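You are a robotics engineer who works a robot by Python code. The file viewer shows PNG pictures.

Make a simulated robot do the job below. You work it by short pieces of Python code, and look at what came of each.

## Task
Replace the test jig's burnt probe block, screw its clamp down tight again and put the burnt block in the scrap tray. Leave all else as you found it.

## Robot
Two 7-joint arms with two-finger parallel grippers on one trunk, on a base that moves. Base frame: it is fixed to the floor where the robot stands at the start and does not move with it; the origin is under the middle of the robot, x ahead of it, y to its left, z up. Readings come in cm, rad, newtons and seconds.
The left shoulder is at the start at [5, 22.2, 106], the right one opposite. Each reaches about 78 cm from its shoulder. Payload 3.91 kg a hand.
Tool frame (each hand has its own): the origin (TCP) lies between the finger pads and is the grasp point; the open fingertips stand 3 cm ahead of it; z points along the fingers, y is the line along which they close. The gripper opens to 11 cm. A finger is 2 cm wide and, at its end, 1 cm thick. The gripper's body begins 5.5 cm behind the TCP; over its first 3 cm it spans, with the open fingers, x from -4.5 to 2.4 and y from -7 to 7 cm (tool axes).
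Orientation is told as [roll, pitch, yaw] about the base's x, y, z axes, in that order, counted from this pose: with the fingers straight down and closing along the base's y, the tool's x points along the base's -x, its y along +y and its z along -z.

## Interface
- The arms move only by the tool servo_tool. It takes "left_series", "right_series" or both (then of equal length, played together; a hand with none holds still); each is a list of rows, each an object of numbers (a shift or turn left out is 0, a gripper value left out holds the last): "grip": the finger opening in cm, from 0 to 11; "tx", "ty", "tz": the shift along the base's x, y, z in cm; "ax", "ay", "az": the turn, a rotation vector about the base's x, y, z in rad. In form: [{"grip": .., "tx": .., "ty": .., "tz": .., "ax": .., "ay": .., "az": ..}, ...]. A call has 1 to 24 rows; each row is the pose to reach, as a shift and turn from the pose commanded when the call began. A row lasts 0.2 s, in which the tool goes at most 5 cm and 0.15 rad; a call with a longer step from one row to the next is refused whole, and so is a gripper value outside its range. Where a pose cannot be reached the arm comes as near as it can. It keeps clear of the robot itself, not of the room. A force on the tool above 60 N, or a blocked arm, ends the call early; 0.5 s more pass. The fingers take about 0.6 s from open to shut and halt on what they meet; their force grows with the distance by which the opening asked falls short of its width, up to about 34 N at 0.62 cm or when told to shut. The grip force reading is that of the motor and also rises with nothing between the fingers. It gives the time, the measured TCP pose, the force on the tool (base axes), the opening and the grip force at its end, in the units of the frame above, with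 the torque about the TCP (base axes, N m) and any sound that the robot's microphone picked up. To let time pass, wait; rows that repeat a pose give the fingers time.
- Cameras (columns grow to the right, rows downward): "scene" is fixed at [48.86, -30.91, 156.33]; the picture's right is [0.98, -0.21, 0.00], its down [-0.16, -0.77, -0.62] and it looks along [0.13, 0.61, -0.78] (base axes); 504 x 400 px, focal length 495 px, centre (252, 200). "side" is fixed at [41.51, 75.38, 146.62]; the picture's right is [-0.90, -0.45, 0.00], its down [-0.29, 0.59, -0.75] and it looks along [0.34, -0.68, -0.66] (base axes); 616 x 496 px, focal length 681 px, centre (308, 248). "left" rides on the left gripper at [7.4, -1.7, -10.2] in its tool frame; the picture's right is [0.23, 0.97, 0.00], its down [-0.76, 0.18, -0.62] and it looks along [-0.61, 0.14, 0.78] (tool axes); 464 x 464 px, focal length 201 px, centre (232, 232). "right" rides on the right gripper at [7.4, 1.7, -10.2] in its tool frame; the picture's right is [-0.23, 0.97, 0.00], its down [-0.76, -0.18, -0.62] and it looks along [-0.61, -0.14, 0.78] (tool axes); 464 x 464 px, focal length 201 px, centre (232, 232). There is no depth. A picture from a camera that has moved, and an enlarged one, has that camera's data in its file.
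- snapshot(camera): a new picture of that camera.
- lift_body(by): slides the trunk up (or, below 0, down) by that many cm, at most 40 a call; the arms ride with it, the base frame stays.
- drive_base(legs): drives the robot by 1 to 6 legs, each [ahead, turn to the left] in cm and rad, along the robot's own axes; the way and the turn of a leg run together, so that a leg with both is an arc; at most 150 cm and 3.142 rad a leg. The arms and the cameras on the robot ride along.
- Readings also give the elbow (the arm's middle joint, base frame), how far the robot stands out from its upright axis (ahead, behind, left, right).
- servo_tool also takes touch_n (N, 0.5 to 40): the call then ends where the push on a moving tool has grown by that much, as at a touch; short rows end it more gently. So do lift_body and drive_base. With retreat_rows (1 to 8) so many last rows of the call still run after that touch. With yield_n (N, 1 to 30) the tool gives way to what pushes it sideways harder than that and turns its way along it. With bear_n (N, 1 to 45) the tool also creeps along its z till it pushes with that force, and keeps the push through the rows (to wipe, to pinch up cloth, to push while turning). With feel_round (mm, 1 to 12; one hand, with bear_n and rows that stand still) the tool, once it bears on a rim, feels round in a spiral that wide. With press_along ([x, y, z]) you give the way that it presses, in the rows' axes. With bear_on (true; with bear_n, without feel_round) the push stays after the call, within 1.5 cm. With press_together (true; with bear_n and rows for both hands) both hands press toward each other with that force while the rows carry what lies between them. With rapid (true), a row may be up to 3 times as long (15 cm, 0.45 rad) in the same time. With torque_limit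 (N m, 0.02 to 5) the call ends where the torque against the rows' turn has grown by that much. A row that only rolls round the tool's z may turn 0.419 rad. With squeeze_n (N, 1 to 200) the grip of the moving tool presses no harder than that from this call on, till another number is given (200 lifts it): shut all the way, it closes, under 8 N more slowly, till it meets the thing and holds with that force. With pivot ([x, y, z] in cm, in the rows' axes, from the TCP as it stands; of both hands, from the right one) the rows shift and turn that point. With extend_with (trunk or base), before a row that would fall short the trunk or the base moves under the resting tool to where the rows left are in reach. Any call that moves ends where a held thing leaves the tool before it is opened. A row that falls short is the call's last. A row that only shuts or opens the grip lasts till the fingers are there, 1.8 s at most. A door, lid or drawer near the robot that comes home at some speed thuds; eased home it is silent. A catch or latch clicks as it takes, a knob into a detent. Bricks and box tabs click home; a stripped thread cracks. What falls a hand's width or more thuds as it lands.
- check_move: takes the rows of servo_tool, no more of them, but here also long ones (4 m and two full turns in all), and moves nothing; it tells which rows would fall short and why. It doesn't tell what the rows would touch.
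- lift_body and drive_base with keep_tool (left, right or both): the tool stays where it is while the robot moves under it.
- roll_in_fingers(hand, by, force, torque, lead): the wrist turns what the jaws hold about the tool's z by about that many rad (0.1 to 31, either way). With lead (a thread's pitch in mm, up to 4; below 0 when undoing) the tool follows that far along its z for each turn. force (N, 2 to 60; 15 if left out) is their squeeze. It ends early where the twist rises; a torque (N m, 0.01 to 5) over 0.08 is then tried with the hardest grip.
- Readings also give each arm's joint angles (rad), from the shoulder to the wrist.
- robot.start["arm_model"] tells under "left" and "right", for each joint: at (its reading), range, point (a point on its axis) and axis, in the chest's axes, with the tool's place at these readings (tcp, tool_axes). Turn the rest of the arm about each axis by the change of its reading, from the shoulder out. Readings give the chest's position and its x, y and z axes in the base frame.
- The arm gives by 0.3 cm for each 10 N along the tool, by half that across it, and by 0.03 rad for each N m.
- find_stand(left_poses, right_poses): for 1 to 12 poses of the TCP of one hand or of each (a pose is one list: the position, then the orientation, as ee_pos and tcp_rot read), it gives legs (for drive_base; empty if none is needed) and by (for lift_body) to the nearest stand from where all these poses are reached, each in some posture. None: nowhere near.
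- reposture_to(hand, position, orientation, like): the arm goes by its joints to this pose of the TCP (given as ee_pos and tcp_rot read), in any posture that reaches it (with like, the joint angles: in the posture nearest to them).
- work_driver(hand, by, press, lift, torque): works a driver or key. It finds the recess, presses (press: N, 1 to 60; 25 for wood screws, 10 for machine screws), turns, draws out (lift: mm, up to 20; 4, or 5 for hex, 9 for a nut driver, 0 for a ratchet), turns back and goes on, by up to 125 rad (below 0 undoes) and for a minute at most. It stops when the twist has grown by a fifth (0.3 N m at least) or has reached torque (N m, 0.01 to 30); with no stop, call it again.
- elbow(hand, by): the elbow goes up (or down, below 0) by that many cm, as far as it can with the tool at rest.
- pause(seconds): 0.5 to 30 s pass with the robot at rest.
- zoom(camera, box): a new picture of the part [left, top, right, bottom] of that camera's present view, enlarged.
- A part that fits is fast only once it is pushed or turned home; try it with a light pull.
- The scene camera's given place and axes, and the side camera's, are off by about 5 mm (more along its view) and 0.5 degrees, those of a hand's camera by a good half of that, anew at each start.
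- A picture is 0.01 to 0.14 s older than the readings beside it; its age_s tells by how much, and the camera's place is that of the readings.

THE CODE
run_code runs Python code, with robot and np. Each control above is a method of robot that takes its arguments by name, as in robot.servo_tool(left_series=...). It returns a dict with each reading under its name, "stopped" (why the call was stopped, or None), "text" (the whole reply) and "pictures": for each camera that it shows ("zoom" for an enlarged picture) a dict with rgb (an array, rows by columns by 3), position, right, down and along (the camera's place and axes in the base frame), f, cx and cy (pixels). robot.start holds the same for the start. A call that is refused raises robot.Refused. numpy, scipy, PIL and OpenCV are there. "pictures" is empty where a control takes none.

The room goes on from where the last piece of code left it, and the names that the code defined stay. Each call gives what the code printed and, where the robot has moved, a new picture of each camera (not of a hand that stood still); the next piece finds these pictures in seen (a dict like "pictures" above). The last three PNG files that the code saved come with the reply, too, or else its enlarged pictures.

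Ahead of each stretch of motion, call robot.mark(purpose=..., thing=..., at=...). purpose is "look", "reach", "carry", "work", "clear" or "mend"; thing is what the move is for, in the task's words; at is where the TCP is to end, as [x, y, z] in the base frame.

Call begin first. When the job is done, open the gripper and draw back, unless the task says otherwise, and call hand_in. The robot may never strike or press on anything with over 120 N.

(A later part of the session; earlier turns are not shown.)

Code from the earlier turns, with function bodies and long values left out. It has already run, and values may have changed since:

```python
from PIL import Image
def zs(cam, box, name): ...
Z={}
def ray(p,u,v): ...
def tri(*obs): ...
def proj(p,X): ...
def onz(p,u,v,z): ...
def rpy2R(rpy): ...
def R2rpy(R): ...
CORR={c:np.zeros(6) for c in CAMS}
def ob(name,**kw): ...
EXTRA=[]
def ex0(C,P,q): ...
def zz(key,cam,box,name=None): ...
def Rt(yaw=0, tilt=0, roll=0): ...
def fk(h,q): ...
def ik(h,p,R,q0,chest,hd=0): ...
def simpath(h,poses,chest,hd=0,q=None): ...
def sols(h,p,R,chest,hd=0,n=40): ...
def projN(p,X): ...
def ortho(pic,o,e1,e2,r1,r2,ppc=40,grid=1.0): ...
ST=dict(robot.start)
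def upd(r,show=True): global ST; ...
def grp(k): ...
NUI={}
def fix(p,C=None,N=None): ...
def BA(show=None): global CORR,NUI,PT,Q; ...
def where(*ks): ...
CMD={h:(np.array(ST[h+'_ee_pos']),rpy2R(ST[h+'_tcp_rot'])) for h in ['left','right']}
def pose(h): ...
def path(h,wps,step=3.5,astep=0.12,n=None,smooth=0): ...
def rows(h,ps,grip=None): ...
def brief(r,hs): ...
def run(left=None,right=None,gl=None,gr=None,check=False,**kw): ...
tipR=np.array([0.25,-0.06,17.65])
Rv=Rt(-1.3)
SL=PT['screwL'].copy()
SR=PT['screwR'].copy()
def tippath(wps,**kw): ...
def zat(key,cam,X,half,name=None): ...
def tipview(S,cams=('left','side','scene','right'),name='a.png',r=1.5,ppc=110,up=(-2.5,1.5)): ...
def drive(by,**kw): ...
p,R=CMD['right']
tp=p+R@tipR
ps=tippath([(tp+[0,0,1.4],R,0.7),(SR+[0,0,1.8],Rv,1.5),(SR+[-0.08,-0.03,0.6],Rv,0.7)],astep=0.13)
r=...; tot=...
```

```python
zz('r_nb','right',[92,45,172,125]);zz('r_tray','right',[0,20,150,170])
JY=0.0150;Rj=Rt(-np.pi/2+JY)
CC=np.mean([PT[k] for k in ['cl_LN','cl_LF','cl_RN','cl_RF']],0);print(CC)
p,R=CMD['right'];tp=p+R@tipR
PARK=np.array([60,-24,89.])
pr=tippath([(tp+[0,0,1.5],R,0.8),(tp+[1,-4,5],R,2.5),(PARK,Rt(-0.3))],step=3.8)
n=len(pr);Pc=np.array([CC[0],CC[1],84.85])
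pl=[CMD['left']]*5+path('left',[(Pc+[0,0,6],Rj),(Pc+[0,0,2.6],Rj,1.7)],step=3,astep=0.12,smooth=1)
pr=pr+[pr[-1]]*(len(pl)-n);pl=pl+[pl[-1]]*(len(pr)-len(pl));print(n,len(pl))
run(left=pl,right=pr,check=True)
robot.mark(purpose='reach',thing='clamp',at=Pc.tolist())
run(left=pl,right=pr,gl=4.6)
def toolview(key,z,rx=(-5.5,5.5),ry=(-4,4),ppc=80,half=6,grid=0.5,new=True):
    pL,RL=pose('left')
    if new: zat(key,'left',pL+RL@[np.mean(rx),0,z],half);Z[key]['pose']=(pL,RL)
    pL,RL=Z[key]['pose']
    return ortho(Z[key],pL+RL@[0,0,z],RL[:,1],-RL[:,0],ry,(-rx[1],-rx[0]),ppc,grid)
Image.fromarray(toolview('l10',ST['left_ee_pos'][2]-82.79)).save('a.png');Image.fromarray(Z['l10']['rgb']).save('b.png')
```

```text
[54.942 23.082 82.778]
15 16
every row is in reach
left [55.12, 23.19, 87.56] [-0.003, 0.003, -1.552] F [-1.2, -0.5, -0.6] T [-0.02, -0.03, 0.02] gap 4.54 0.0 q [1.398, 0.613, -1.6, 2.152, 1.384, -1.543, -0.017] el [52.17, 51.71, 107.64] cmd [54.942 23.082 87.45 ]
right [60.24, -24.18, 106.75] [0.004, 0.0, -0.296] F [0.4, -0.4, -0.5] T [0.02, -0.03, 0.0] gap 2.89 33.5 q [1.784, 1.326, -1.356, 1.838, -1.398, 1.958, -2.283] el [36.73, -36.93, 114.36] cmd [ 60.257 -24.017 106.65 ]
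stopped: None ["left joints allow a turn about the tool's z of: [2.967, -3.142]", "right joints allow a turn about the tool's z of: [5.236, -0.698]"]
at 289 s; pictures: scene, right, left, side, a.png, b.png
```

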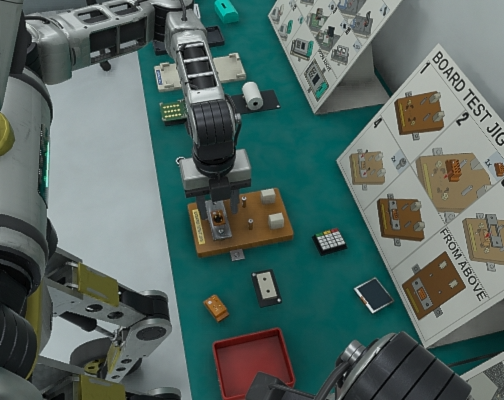

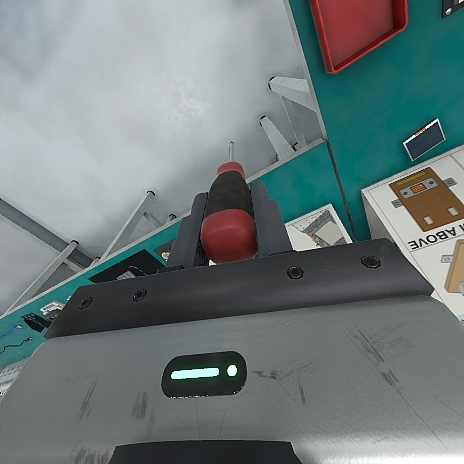

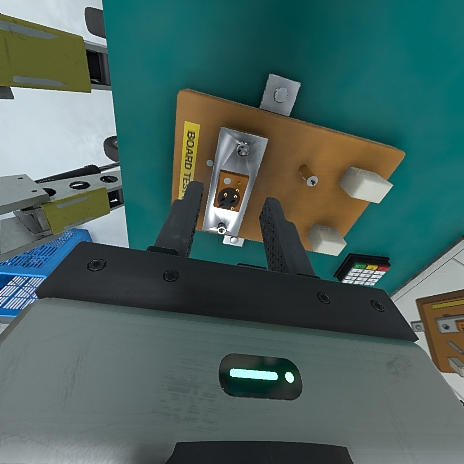

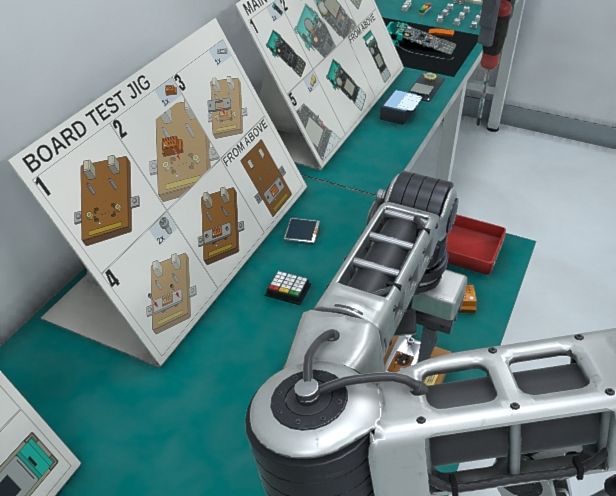

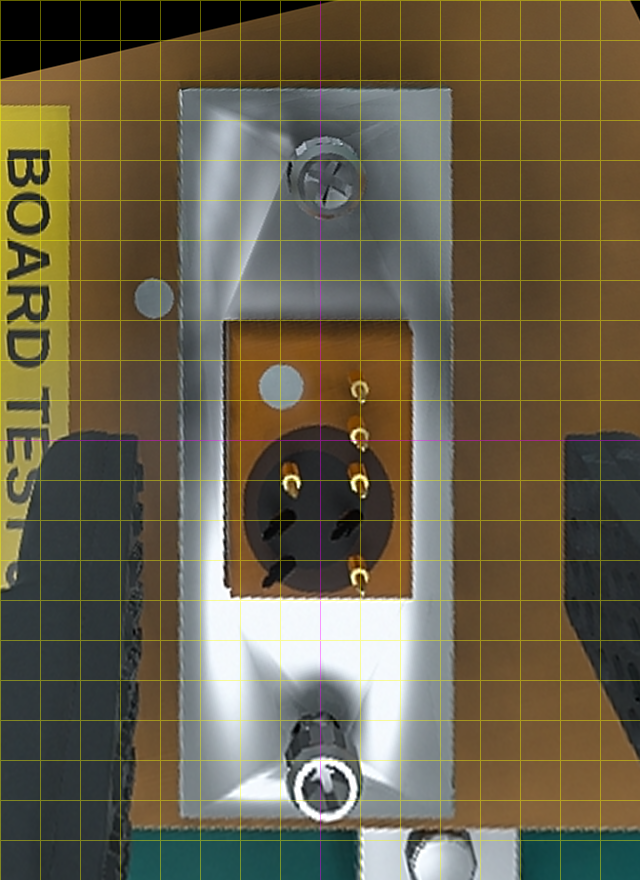

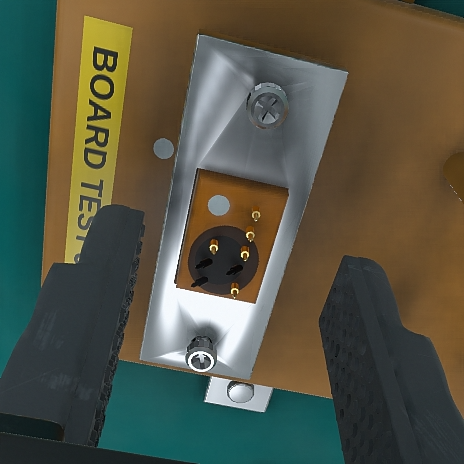

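```python
ob('dot',l10=(163.5,148));ob('lab_LN',l10=(84,16.5));ob('lab_LF',l10=(132.5,27));ob('boltR',l10=(241,392))
def ontool(p,u,v,z,C=None,N=None):
    pL,RL=p['pose'];o,d=ray(fix(p,C,{}),u,v);o=RL.T@(o-pL);d=RL.T@d;return o+d*(z-o[2])/d[2]
def ex1(C,P,q):
    a=ontool(Z['l10'],139,213,2.9,C);b=ontool(Z['l10'],343,259,2.9,C);c=ontool(Z['l10'],344,256,2.95,C);d=ontool(Z['l10'],319,320,2.95,C)
    return [(a[1]+b[1])/2/0.025,(c[0]+d[0])/2/0.06]
print(ex1(CORR,0,0));EXTRA.append(ex1)
BA(['screwL','screwR','ndot','dot','bdot','cl_LN','cl_LF','cl_RN','cl_RF']);print(ex1(CORR,0,0),NUI[grp('l10')])
NUI_=dict(NUI);NUI.pop(grp('l10'))
Image.fromarray(np.hstack([toolview('l10',ST['left_ee_pos'][2]-PT['cl_LN'][2],new=False),toolview('l10',3,new=False)])).save('a.png')
```

```text
[np.float64(2.875745621717183), np.float64(-0.09517894658936192)]
cost 40.9 n 207
scene [ 0.587  0.319 -0.494] [0.248 0.244 0.29 ] [0.182 0.21  0.15 ]
side [ 0.14  -0.299 -0.04 ] [ 0.12   0.057 -0.059] [0.105 0.16  0.104]
left [-0.162 -0.165 -0.053] [ 0.059  0.09  -0.059] [0.032 0.049 0.046]
right [-0.005  0.248 -0.015] [-0.07  -0.134  0.   ] [0.067 0.061 0.054]
bdot [54.441 24.053 83.245] [0.029 0.034 0.054]
cl_LF [56.564 27.591 82.74 ] [0.028 0.033 0.053]
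cl_LN [53.214 27.52  82.805] [0.028 0.033 0.052]
cl_RF [56.705 18.588 82.76 ] [0.032 0.037 0.059]
cl_RN [53.361 18.538 82.799] [0.031 0.037 0.058]
dot [52.829 24.422 81.463] [0.029 0.034 0.056]
ndot [50.645  7.053 81.655] [0.039 0.048 0.068]
screwL [54.916 26.566 83.168] [0.028 0.033 0.053]
screwR [55.02  19.525 83.157] [0.031 0.036 0.057]
[np.float64(0.22177812709712086), np.float64(-0.3639125643931873)] [-0.054  0.002 -0.002  0.    -0.001 -0.   ]
at 289 s; pictures: a.png
```

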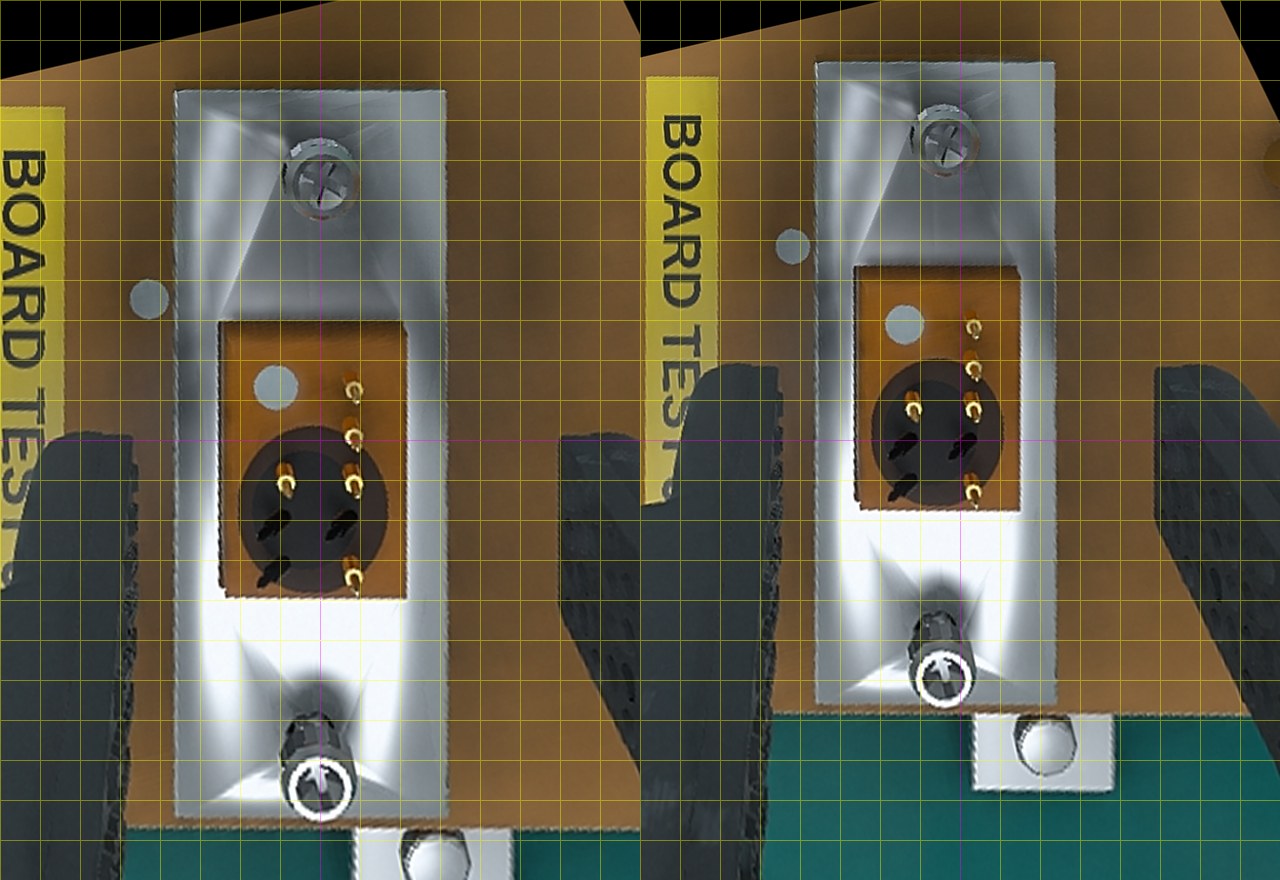

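```python
p,R=CMD['left'];Pc=np.array([p[0]-0.12,p[1]-0.1,84.8])
run(left=path('left',[(Pc,Rj)],step=1.0),gl=4.2,touch_n=4)
Image.fromarray(toolview('l11',ST['left_ee_pos'][2]-82.8)).save('a.png');zat('s11','scene',CC,5,'b.png')
```

```text
left [54.91, 23.14, 84.7] [-0.003, 0.003, -1.552] F [0.2, 0.1, -0.1] T [-0.03, -0.02, 0.01] gap 4.17 0.1 q [1.344, 0.606, -1.642, 2.135, 1.307, -1.504, -0.019] el [52.0, 51.86, 106.41] cmd [54.822 22.982 84.8  ]
stopped: None ["left joints allow a turn about the tool's z of: [2.967, -3.142]"]
at 291 s; pictures: scene, left, side, a.png, b.png
```

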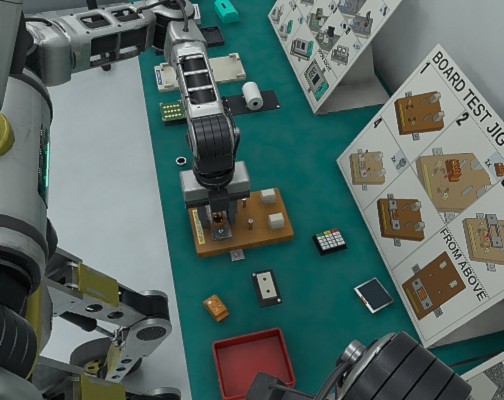

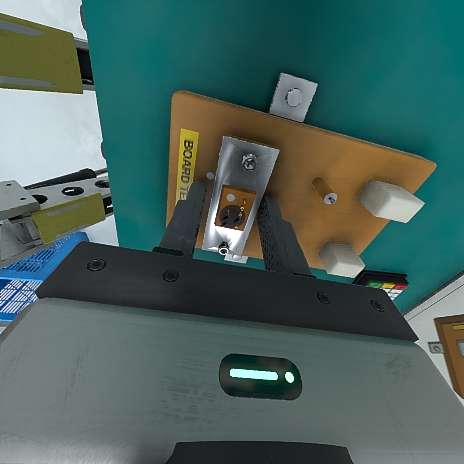

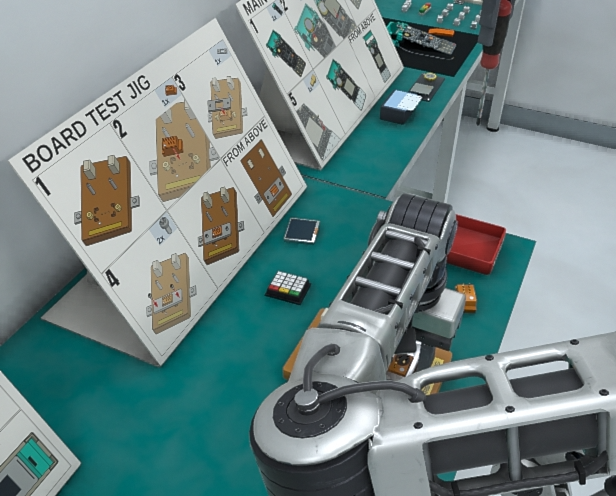

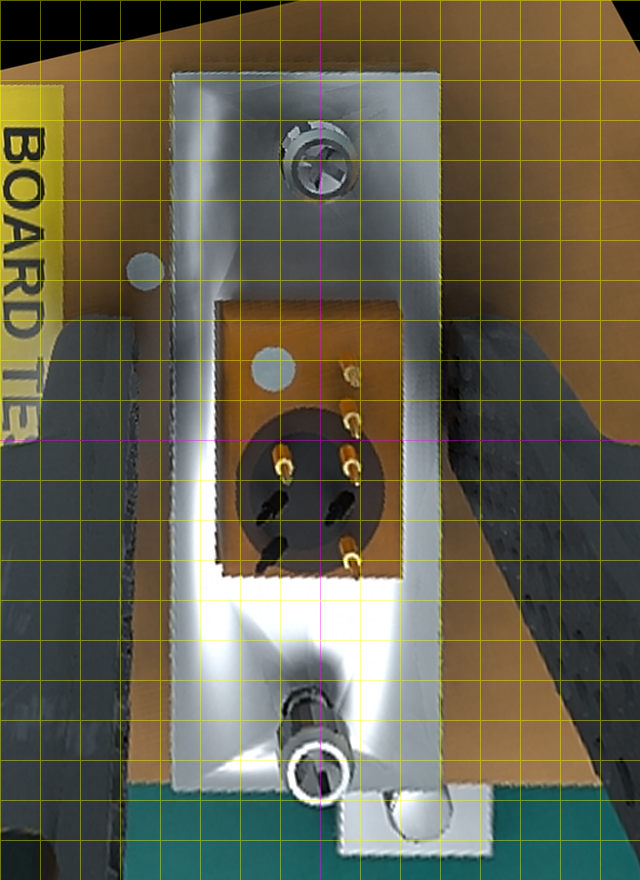

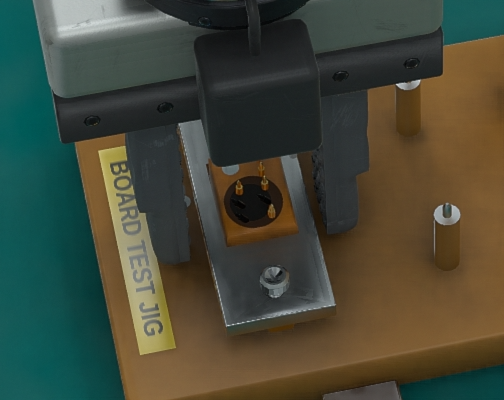

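```python
p,R=CMD['left'];p=p+[-0.15,0,0]
run(left=[(p,R),(p,R),(p,R)],gl=[4.2,4.2,0],squeeze_n=20)
Image.fromarray(toolview('l12',1.95)).save('a.png')
```

```text
left [54.9, 23.19, 84.7] [0.003, 0.001, -1.554] F [2.0, -0.1, 1.0] T [0.0, -0.04, -0.05] gap 3.36 13.3 q [1.344, 0.609, -1.642, 2.14, 1.302, -1.504, -0.016] el [51.96, 51.91, 106.29] cmd [54.672 22.982 84.8  ]
stopped: None ['left_mean force: [1.49, -0.27, -0.08]', 'right_mean force: [-0.33, -0.05, -0.96]', "left joints allow a turn about the tool's z of: [2.967, -3.142]"]
at 291 s; pictures: scene, left, side, a.png
```

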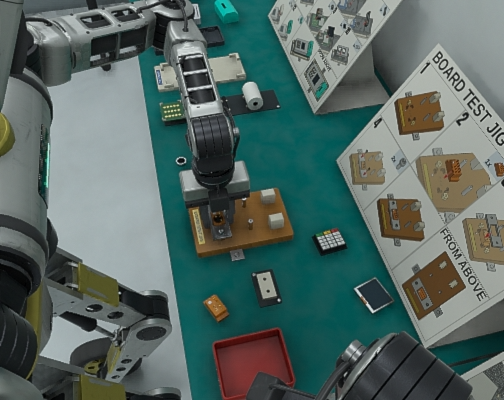

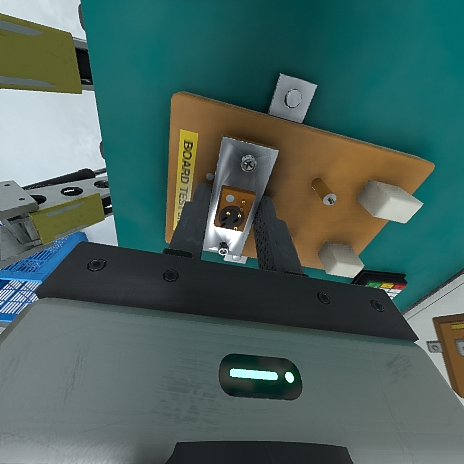

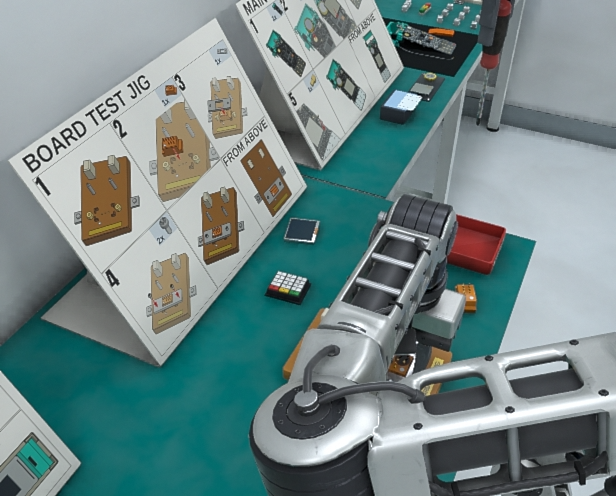

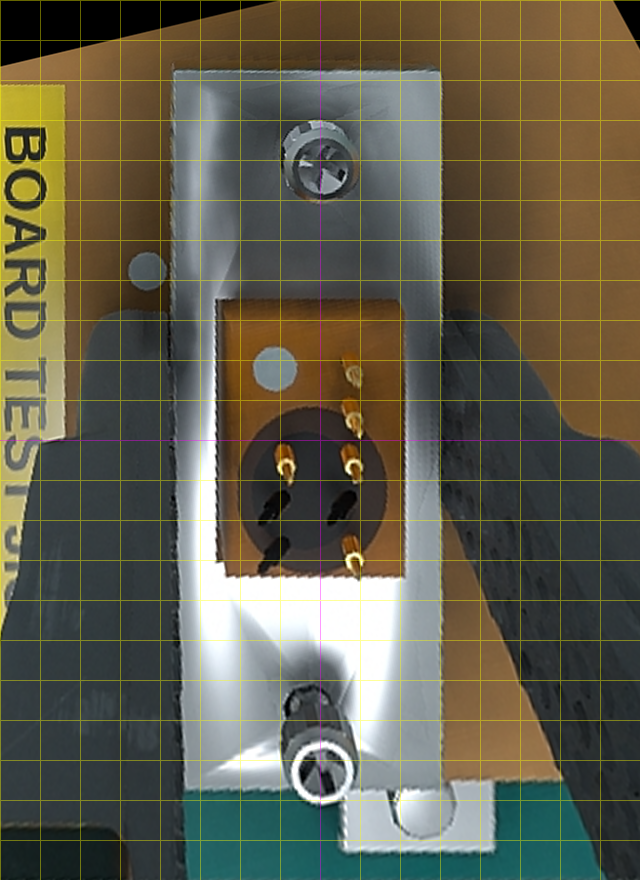

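```python
MOUNT={}
for h in ['left','right']:
    p=robot.start['pictures'][h];pT=np.array(robot.start[h+'_ee_pos']);RT=rpy2R(robot.start[h+'_tcp_rot'])
    MOUNT[h]=(RT.T@(p['position']-pT),RT.T@np.array([p['right'],p['down'],p['along']]).T);print(MOUNT[h][0])
def picpose(p):
    t,Rm=MOUNT[p['cam']];RT=np.array([p['right'],p['down'],p['along']]).T@Rm.T;return p['position']-RT@t,RT
for k in ['l10','l11','l12']:
    print(k,Z[k]['pose'][0],picpose(Z[k])[0],R2rpy(picpose(Z[k])[1]));Z[k]['pose']=picpose(Z[k])
BA(['screwL','screwR','ndot','dot','bdot','cl_LN','cl_LF','cl_RN','cl_RF']);print(ex1(CORR,0,0),NUI[grp('l10')])
def tpic(p):
    t,Rm=MOUNT[p['cam']];return {**p,'position':t,'right':Rm[:,0],'down':Rm[:,1],'along':Rm[:,2]}
def toolview(key,z,rx=(-5.5,5.5),ry=(-4,4),ppc=80,half=6,grid=0.5,new=True):
    pL,RL=pose('left')
    if new: zat(key,'left',pL+RL@[np.mean(rx),0,z],half);Z[key]['pose']=picpose(Z[key])
    return ortho(tpic(Z[key]),[0,0,z],[0,1,0],[-1,0,0],ry,(-rx[1],-rx[0]),ppc,grid)
Image.fromarray(np.hstack([toolview('l10',4.72,new=False,ry=(-3,3)),toolview('l11',1.95,new=False,ry=(-3,3)),toolview('l12',1.95,new=False,ry=(-3,3))])).save('a.png')
for k in ['r7']:
    pR,RR=picpose(Z[k]);X,e=tri((fix(Z['l8']),414,342.5),(fix(Z['r7']),235.5,123));print(RR.T@(X-pR))
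```

```text
[  7.34   -1.73  -10.272]
[  7.588   1.708 -10.054]
l10 [55.12 23.19 87.56] [55.275 23.107 87.613] [-0.004  0.001 -1.552]
l11 [54.91 23.14 84.7 ] [54.783 23.107 84.722] [-0.005  0.003 -1.553]
l12 [54.9  23.19 84.7 ] [54.829 23.225 84.674] [-0.001  0.003 -1.552]
cost 45.3 n 207
scene [ 0.566  0.362 -0.468] [0.313 0.277 0.197] [0.182 0.21  0.15 ]
side [ 0.16  -0.262 -0.114] [ 0.17   0.003 -0.067] [0.106 0.16  0.104]
left [-0.061 -0.073 -0.085] [ 0.078  0.077 -0.129] [0.032 0.049 0.046]
right [ 0.03   0.291 -0.015] [-0.083 -0.108 -0.017] [0.067 0.061 0.054]
bdot [54.488 24.076 83.286] [0.029 0.034 0.054]
cl_LF [56.611 27.618 82.779] [0.028 0.033 0.053]
cl_LN [53.259 27.542 82.845] [0.028 0.033 0.052]
cl_RF [56.755 18.611 82.803] [0.032 0.037 0.059]
cl_RN [53.411 18.559 82.842] [0.031 0.037 0.058]
dot [52.877 24.442 81.504] [0.029 0.034 0.056]
ndot [50.702  7.073 81.702] [0.039 0.048 0.068]
screwL [54.962 26.59  83.208] [0.028 0.033 0.053]
screwR [55.069 19.548 83.2  ] [0.031 0.036 0.057]
[np.float64(-1.580230436244907), np.float64(0.5299020108926097)] [-0.08  -0.043 -0.024  0.001 -0.001 -0.   ]
[ 0.293 -0.122 17.711]
at 291 s; pictures: a.png
```

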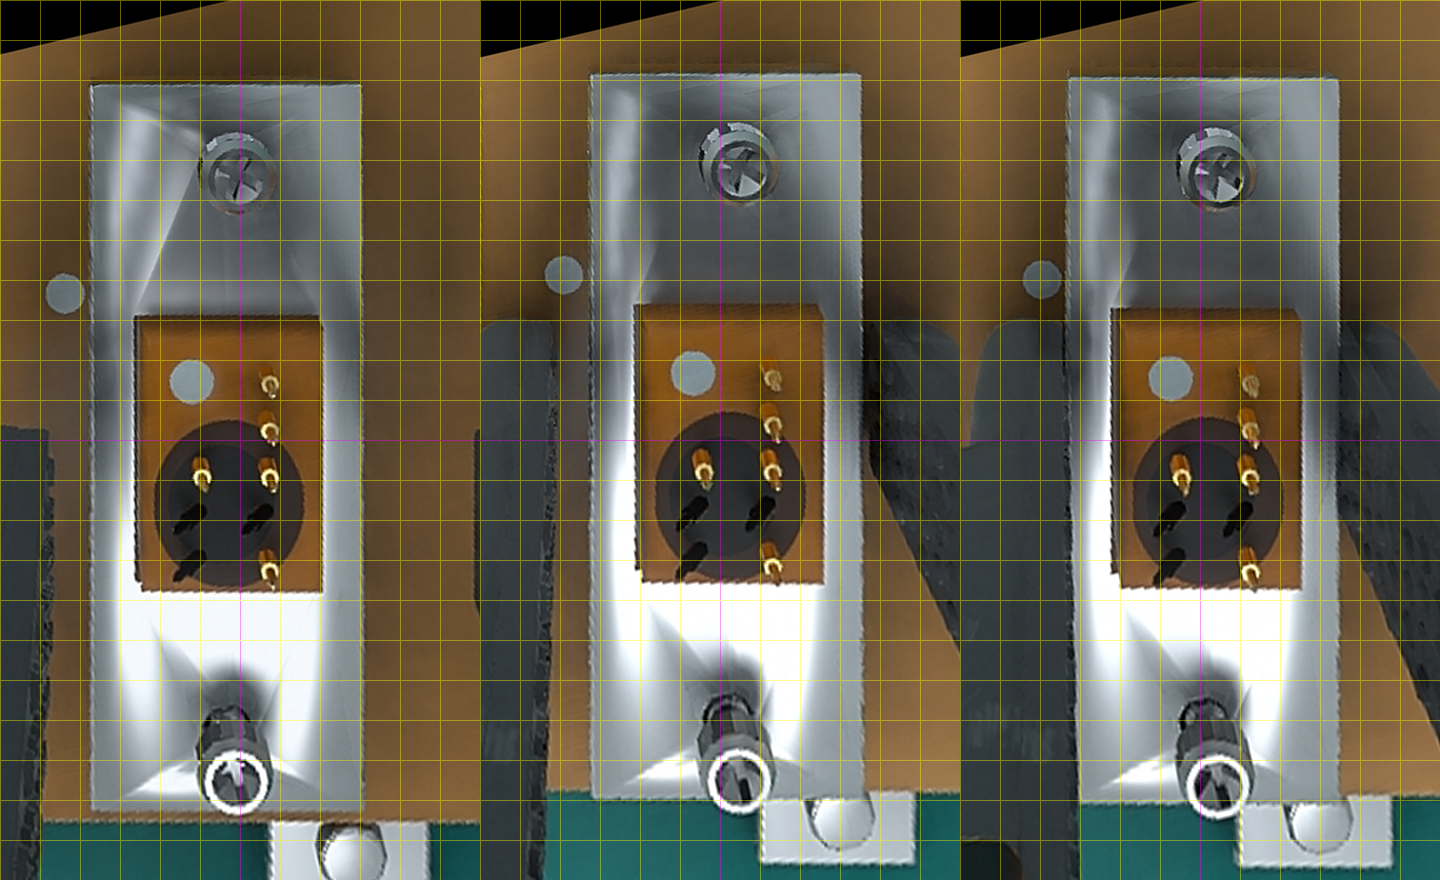

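```python
for h,sg in [('left',1),('right',-1)]:
    rt=np.array([sg*0.2275,0.9738,0]);rt/=np.linalg.norm(rt);e=np.array([-rt[1],rt[0],0]);a=0.6232
    al=e*a+np.array([0,0,np.sqrt(1-a*a)]);Rm=np.array([rt,np.cross(al,rt),al]).T
    print(np.abs(Rm-MOUNT[h][1]).max());MOUNT[h]=(np.array([7.4,-sg*1.72,-10.2]),Rm)
for k in ['l10','l11','l12']: Z[k]['pose']=picpose(Z[k])
SIGN=np.array([.07]*3+[.0012]*3)
BA(['screwL','screwR','ndot','dot','bdot','cl_LN','cl_LF','cl_RN','cl_RF']);print(ex1(CORR,0,0))
p,R=CMD['left'];p=p+[0.11,0,0];Pc=p.copy()
ASIDE=np.array([58.5,38,83.8])
robot.mark(purpose='carry',thing='clamp',at=ASIDE.tolist())
run(left=[(p+[0,0,z],R) for z in [0.1,0.3,0.5,0.7,0.9,1.2,1.6,2.1,2.6]],touch_n=5)
Image.fromarray(toolview('l13',1.95)).save('a.png');zat('s13','scene',CC,5,'b.png')
```

```text
0.001490810076282434
0.002269360625651251
cost 37.9 n 207
scene [ 0.466  0.337 -0.496] [0.33  0.338 0.187] [0.194 0.218 0.176]
side [ 0.174 -0.309 -0.165] [ 0.174 -0.005 -0.02 ] [0.116 0.168 0.124]
left [-0.044  0.017 -0.113] [ 0.082  0.048 -0.101] [0.035 0.054 0.059]
right [ 0.072  0.293 -0.062] [-0.123 -0.115 -0.021] [0.08  0.075 0.072]
bdot [54.491 24.088 83.352] [0.037 0.044 0.069]
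cl_LF [56.616 27.628 82.845] [0.037 0.043 0.068]
cl_LN [53.264 27.554 82.909] [0.036 0.043 0.068]
cl_RF [56.756 18.623 82.871] [0.041 0.05  0.074]
cl_RN [53.412 18.574 82.909] [0.04  0.049 0.073]
dot [52.881 24.454 81.57 ] [0.037 0.045 0.071]
ndot [50.701  7.093 81.77 ] [0.05  0.063 0.083]
screwL [54.966 26.601 83.273] [0.036 0.043 0.068]
screwR [55.071 19.561 83.267] [0.04  0.048 0.072]
[np.float64(-0.9267271758425633), np.float64(1.16980207663601)]
left [54.86, 23.06, 87.23] [0.003, 0.001, -1.554] F [-0.2, -0.5, 0.1] T [-0.01, 0.02, 0.0] gap 3.34 19.9 q [1.388, 0.609, -1.597, 2.161, 1.37, -1.546, -0.005] el [52.28, 51.51, 107.55] cmd [54.782 22.982 87.4  ]
stopped: None ["left joints allow a turn about the tool's z of: [2.967, -3.142]"]
at 294 s; pictures: scene, left, side, a.png, b.png
```

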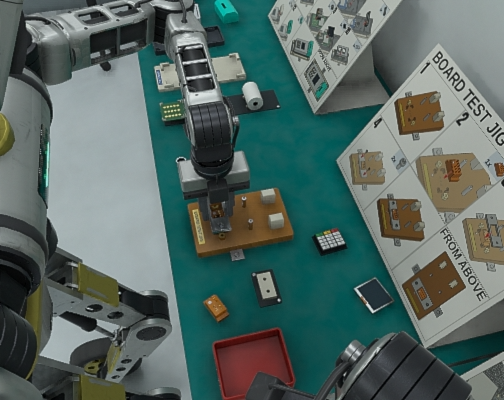

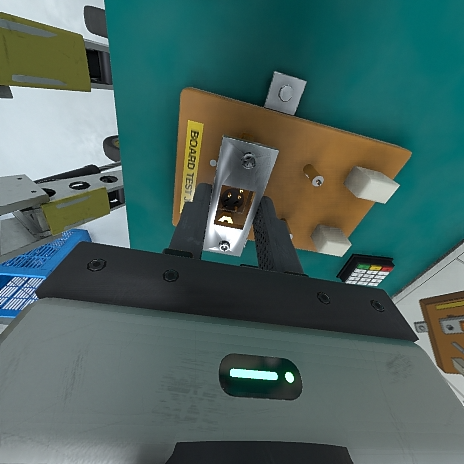

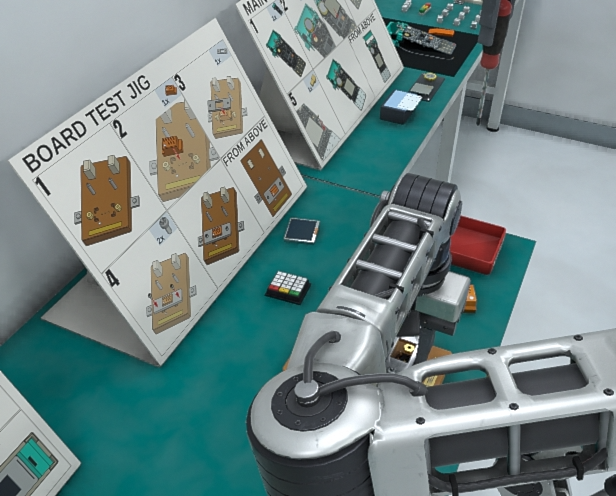

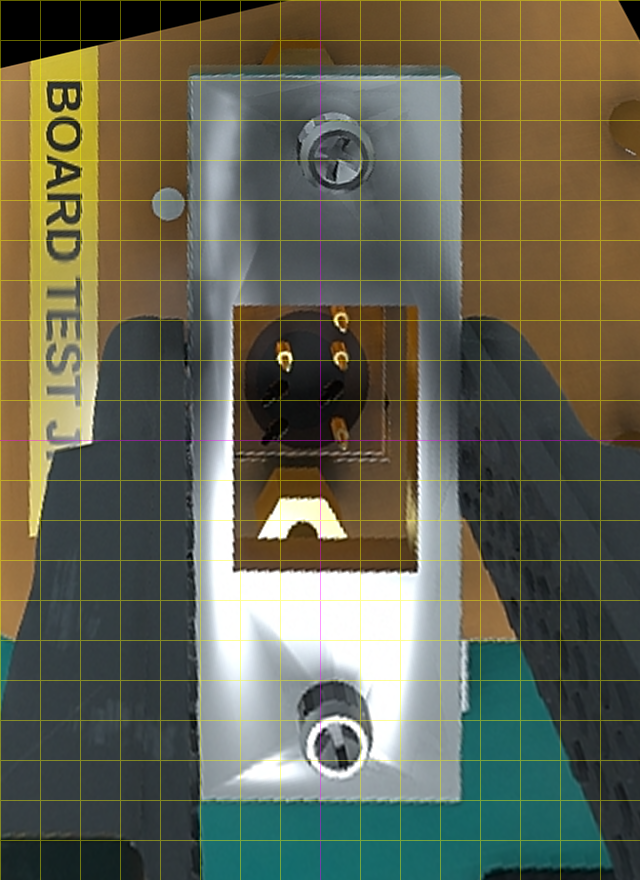

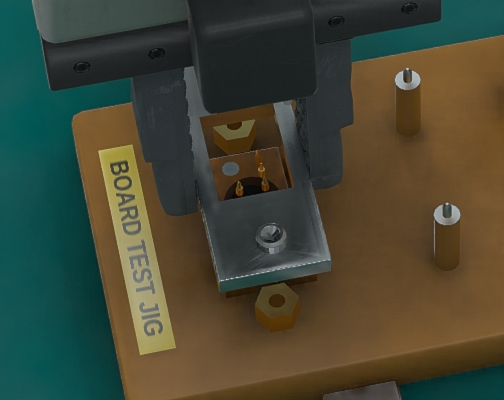

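```python
H=(PT['h1']+PT['h2'])/2;print(H,PT['h1']-PT['h2'],PT['riv'])
print(tri((fix(Z['s_sp']),309,98),(fix(Z['d_sp']),179,428),(fix(Z['r2']),316,331)))
print(tri((fix(Z['s_sp']),411,205),(fix(Z['d_sp']),161,306),(fix(Z['r2']),211,425)))
def top(k,c,rx,ry,ppc=60,grid=0.5,yaw=0):
    e1=np.array([np.cos(yaw),np.sin(yaw),0]);e2=np.array([np.sin(yaw),-np.cos(yaw),0])
    return ortho(Z[k],c,e1,e2,(-rx,rx),(-ry,ry),ppc,grid)
Image.fromarray(np.hstack([top(k,H,3,4.5) for k in ['s_sp','d_sp','r2']])).save('a.png')
NB=np.array([51.4,6.4,PT['ndot'][2]])
Image.fromarray(np.hstack([top(k,NB,2.5,3.5,70,yaw=0.46) for k in ['s_sp','d_nb','r2','r_nb']])).save('b.png')
Image.fromarray(np.hstack([top(k,[54,-3,82.5],9,8,30,1) for k in ['S0','r_tray']])).save('c.png')
```

```text
[60.764  8.65  81.053] [-0.043  2.405  0.002] [59.207 11.519 80.354]
(array([59.529, 11.045, 80.974]), [0.01, 0.03, 0.04])
(array([61.985,  6.277, 81.004]), [0.02, 0.02, 0.03])
at 294 s; pictures: a.png, b.png, c.png
```

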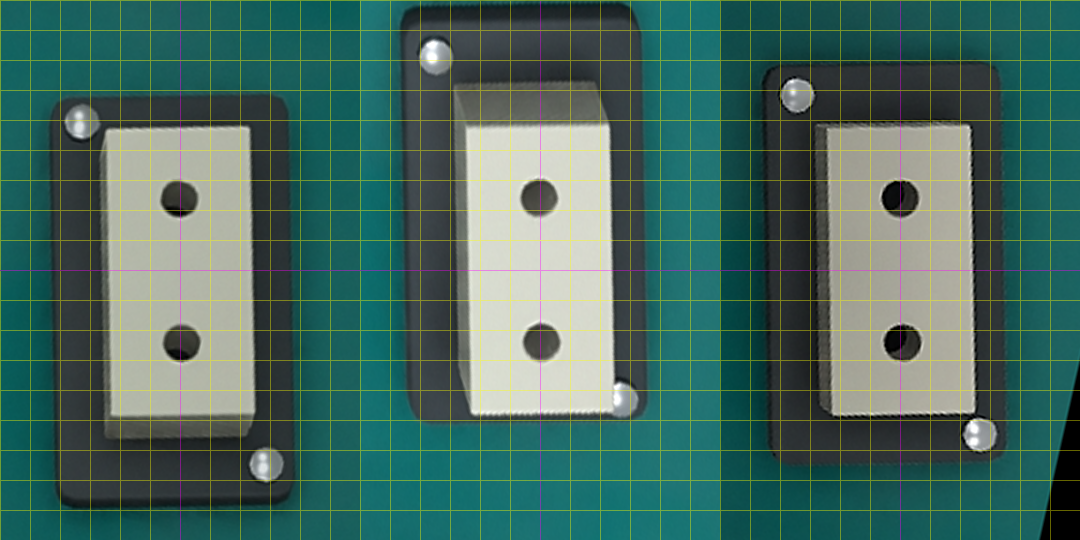

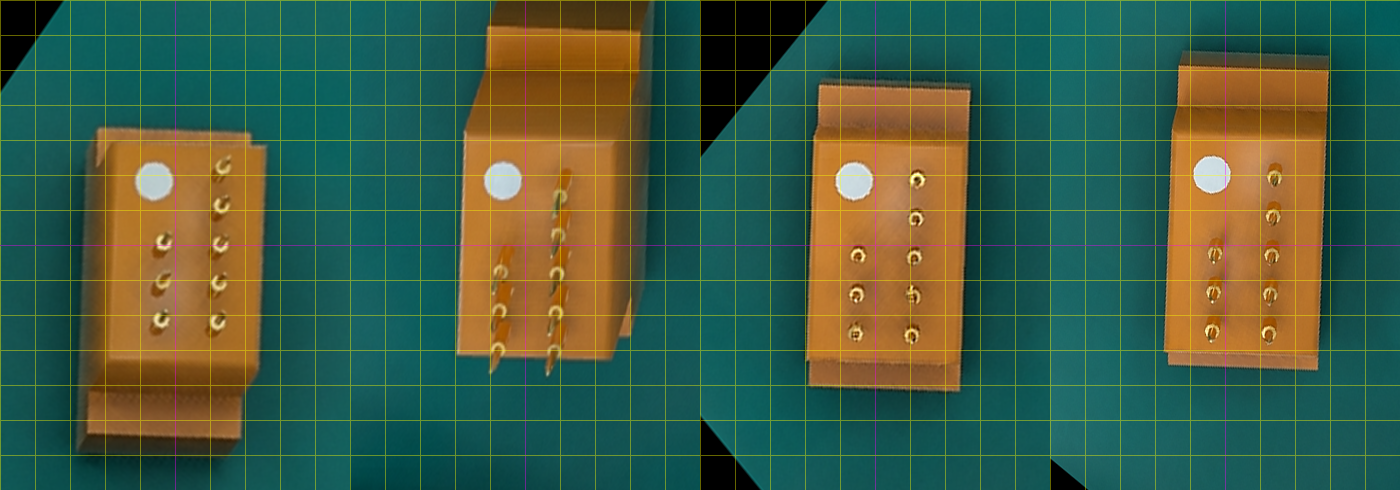

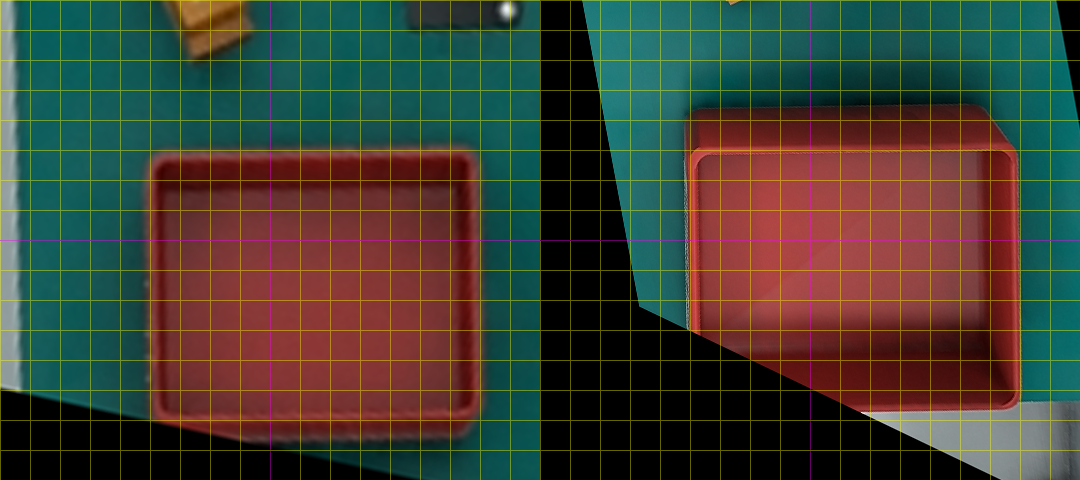

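```python
OFF=np.array([0.2,0.1,0])
ASIDE=np.array([60.76,8.65,83.5])-OFF
robot.mark(purpose='carry',thing='clamp',at=ASIDE.tolist())
p,R=CMD['left']
run(left=path('left',[(p+[0,-1.5,1.8],Rj,1.5),(ASIDE+[-0.5,2,5],Rj),(ASIDE+[0,0,1.0],Rj,1.6)],step=2.6,smooth=1))
r=run(left=path('left',[(ASIDE+[0,0,-0.4],Rj)],step=0.15),touch_n=2.5)
Image.fromarray(toolview('l14',1.95)).save('a.png');zat('s14','scene',H,5,'b.png');zat('d14','side',H,5,'c.png')
```

```text
left [60.6, 8.58, 84.26] [0.003, 0.001, -1.554] F [-0.1, -0.7, -1.5] T [0.02, 0.0, 0.02] gap 3.34 20.2 q [1.354, 0.089, -1.62, 1.578, 1.353, -1.506, -0.061] el [56.31, 37.08, 105.66] cmd [60.56  8.55 84.5 ]
stopped: None ["left joints allow a turn about the tool's z of: [2.967, -3.142]"]
left [60.71, 8.51, 83.61] [0.003, 0.001, -1.554] F [0.4, 0.3, 0.0] T [0.03, -0.01, 0.01] gap 3.34 19.9 q [1.34, 0.086, -1.628, 1.564, 1.339, -1.494, -0.068] el [56.64, 36.98, 105.55] cmd [60.71  8.51 83.61]
stopped: stopped in row 9 (left hand): the force on the tool changed by as much as was asked; the commanded pose now lies on the row's line, as far along as the tool got ["left joints allow a turn about the tool's z of: [2.967, -3.316]", "stopped in row 9 (left hand): the force on the tool changed by as much as was asked; the commanded pose now lies on the row's line, as far along as the tool got"]
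at 298 s; pictures: scene, left, side, a.png, b.png, c.png
```

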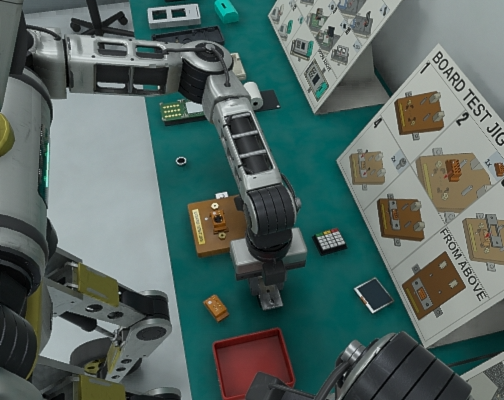

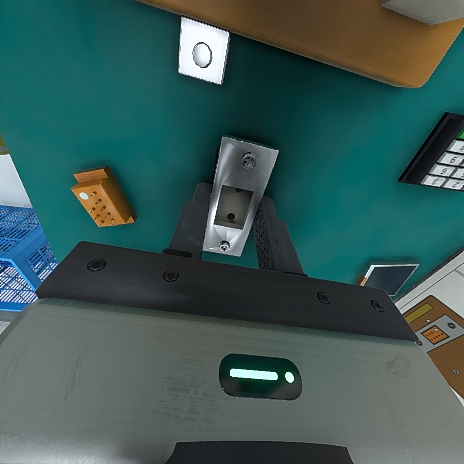

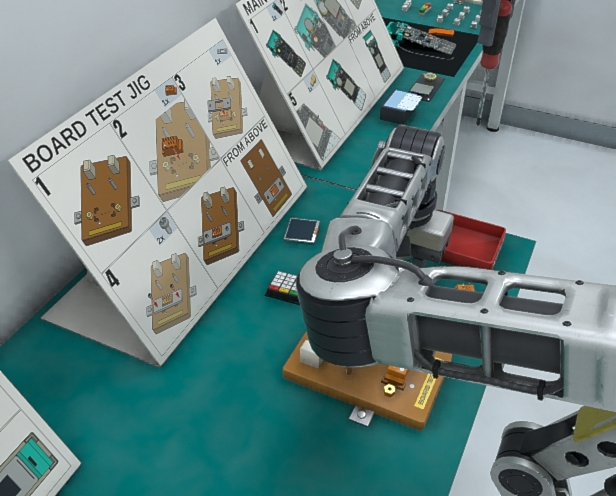

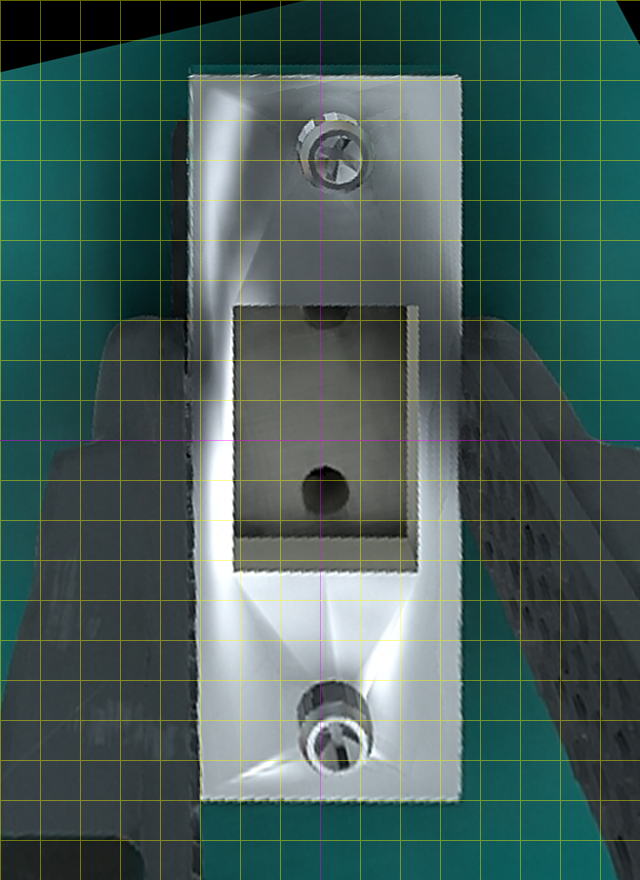

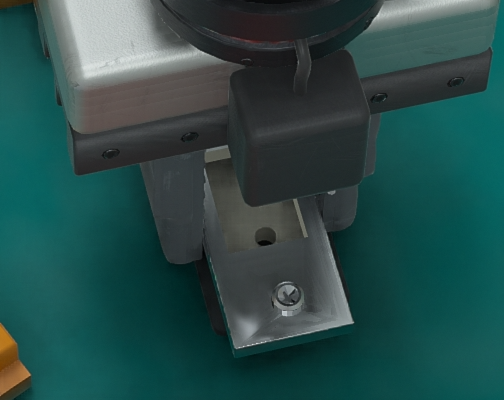

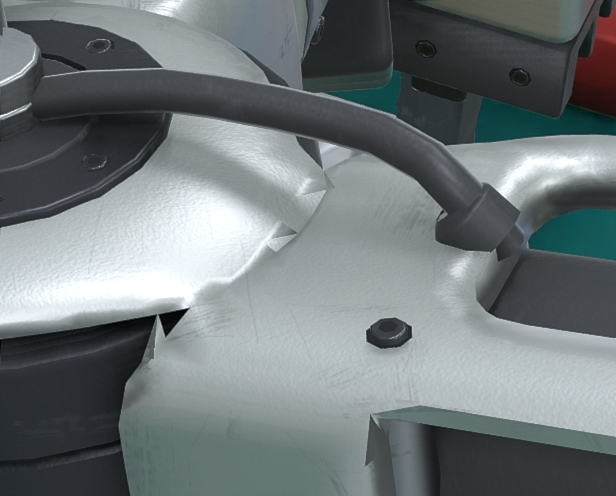

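```python
def run(left=None,right=None,gl=None,gr=None,check=False,**kw):
    a={}
    if left: a['left_series']=rows('left',left,gl)
    if right: a['right_series']=rows('right',right,gr)
    if check: print(robot.check_move(**a)['text']);return
    r=upd(robot.servo_tool(**a,**kw),False);hs=[]
    for h,ps in [('left',left),('right',right)]:
        if not ps: continue
        hs.append(h)
        if r['stopped']:
            m=pose(h)[0];pp=[CMD[h]]+ps;best=None
            for (a0,_),(a1,R1) in zip(pp[:-1],pp[1:]):
                d=a1-a0;t=np.clip((m-a0)@d/max(d@d,1e-9),0,1);x=a0+t*d
                if best is None or np.linalg.norm(x-m)<best[0]: best=(np.linalg.norm(x-m),x,R1)
            CMD[h]=(best[1],best[2].copy())
        else: CMD[h]=(ps[-1][0].copy(),ps[-1][1].copy())
    brief(r,hs);return r
CMD['left']=(np.array([ASIDE[0],ASIDE[1],83.6]),Rj);RACK=CMD['left'][0].copy()
zz('l_nb','left',[55,150,150,245])
robot.mark(purpose='clear',thing='clamp',at=(RACK+[0,0,3]).tolist())
run(left=[CMD['left']],gl=4.4)
Pb=np.array([Pc[0]+0.03,Pc[1],85.05])
robot.mark(purpose='reach',thing='burnt probe block',at=Pb.tolist())
ps=path('left',[(RACK+[0,0,2.4],Rj,1.2),(RACK+[-1,2.5,5.5],Rj),(Pb+[0,-1,4.2],Rj),(Pb+[0,0,2.6],Rj,1.6)],step=3)
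run(left=ps,gl=[4.4,4.4,4.4]+[3.4]*(len(ps)-3))
Image.fromarray(np.hstack([toolview('l15',87.65-83.33,ry=(-3.5,3.5)),toolview('l15',87.65-81.55,ry=(-3.5,3.5),new=False)])).save('a.png');zat('s15','scene',CC,5,'b.png');zat('s15b','scene',H,5,'c.png')
```

```text
left [60.72, 8.55, 83.61] [0.003, 0.001, -1.554] F [0.2, 0.1, 0.0] T [-0.01, -0.03, 0.0] gap 4.44 0.1 q [1.339, 0.087, -1.628, 1.564, 1.339, -1.494, -0.07] el [56.64, 36.98, 105.55] cmd [60.56  8.55 83.6 ]
stopped: None ['left_mean force: [0.01, 0.03, 0.18]', 'right_mean force: [0.09, -0.13, -0.69]', "left joints allow a turn about the tool's z of: [2.967, -3.316]"]
left [54.9, 23.0, 87.66] [0.003, -0.002, -1.553] F [-0.4, 0.1, 0.0] T [0.01, -0.02, 0.02] gap 3.46 0.1 q [1.379, 0.611, -1.583, 2.164, 1.37, -1.557, -0.005] el [51.85, 51.66, 107.65] cmd [54.812 22.982 87.65 ]
stopped: None ["left joints allow a turn about the tool's z of: [2.967, -3.142]"]
at 301 s; pictures: scene, left, side, a.png, b.png, c.png
```

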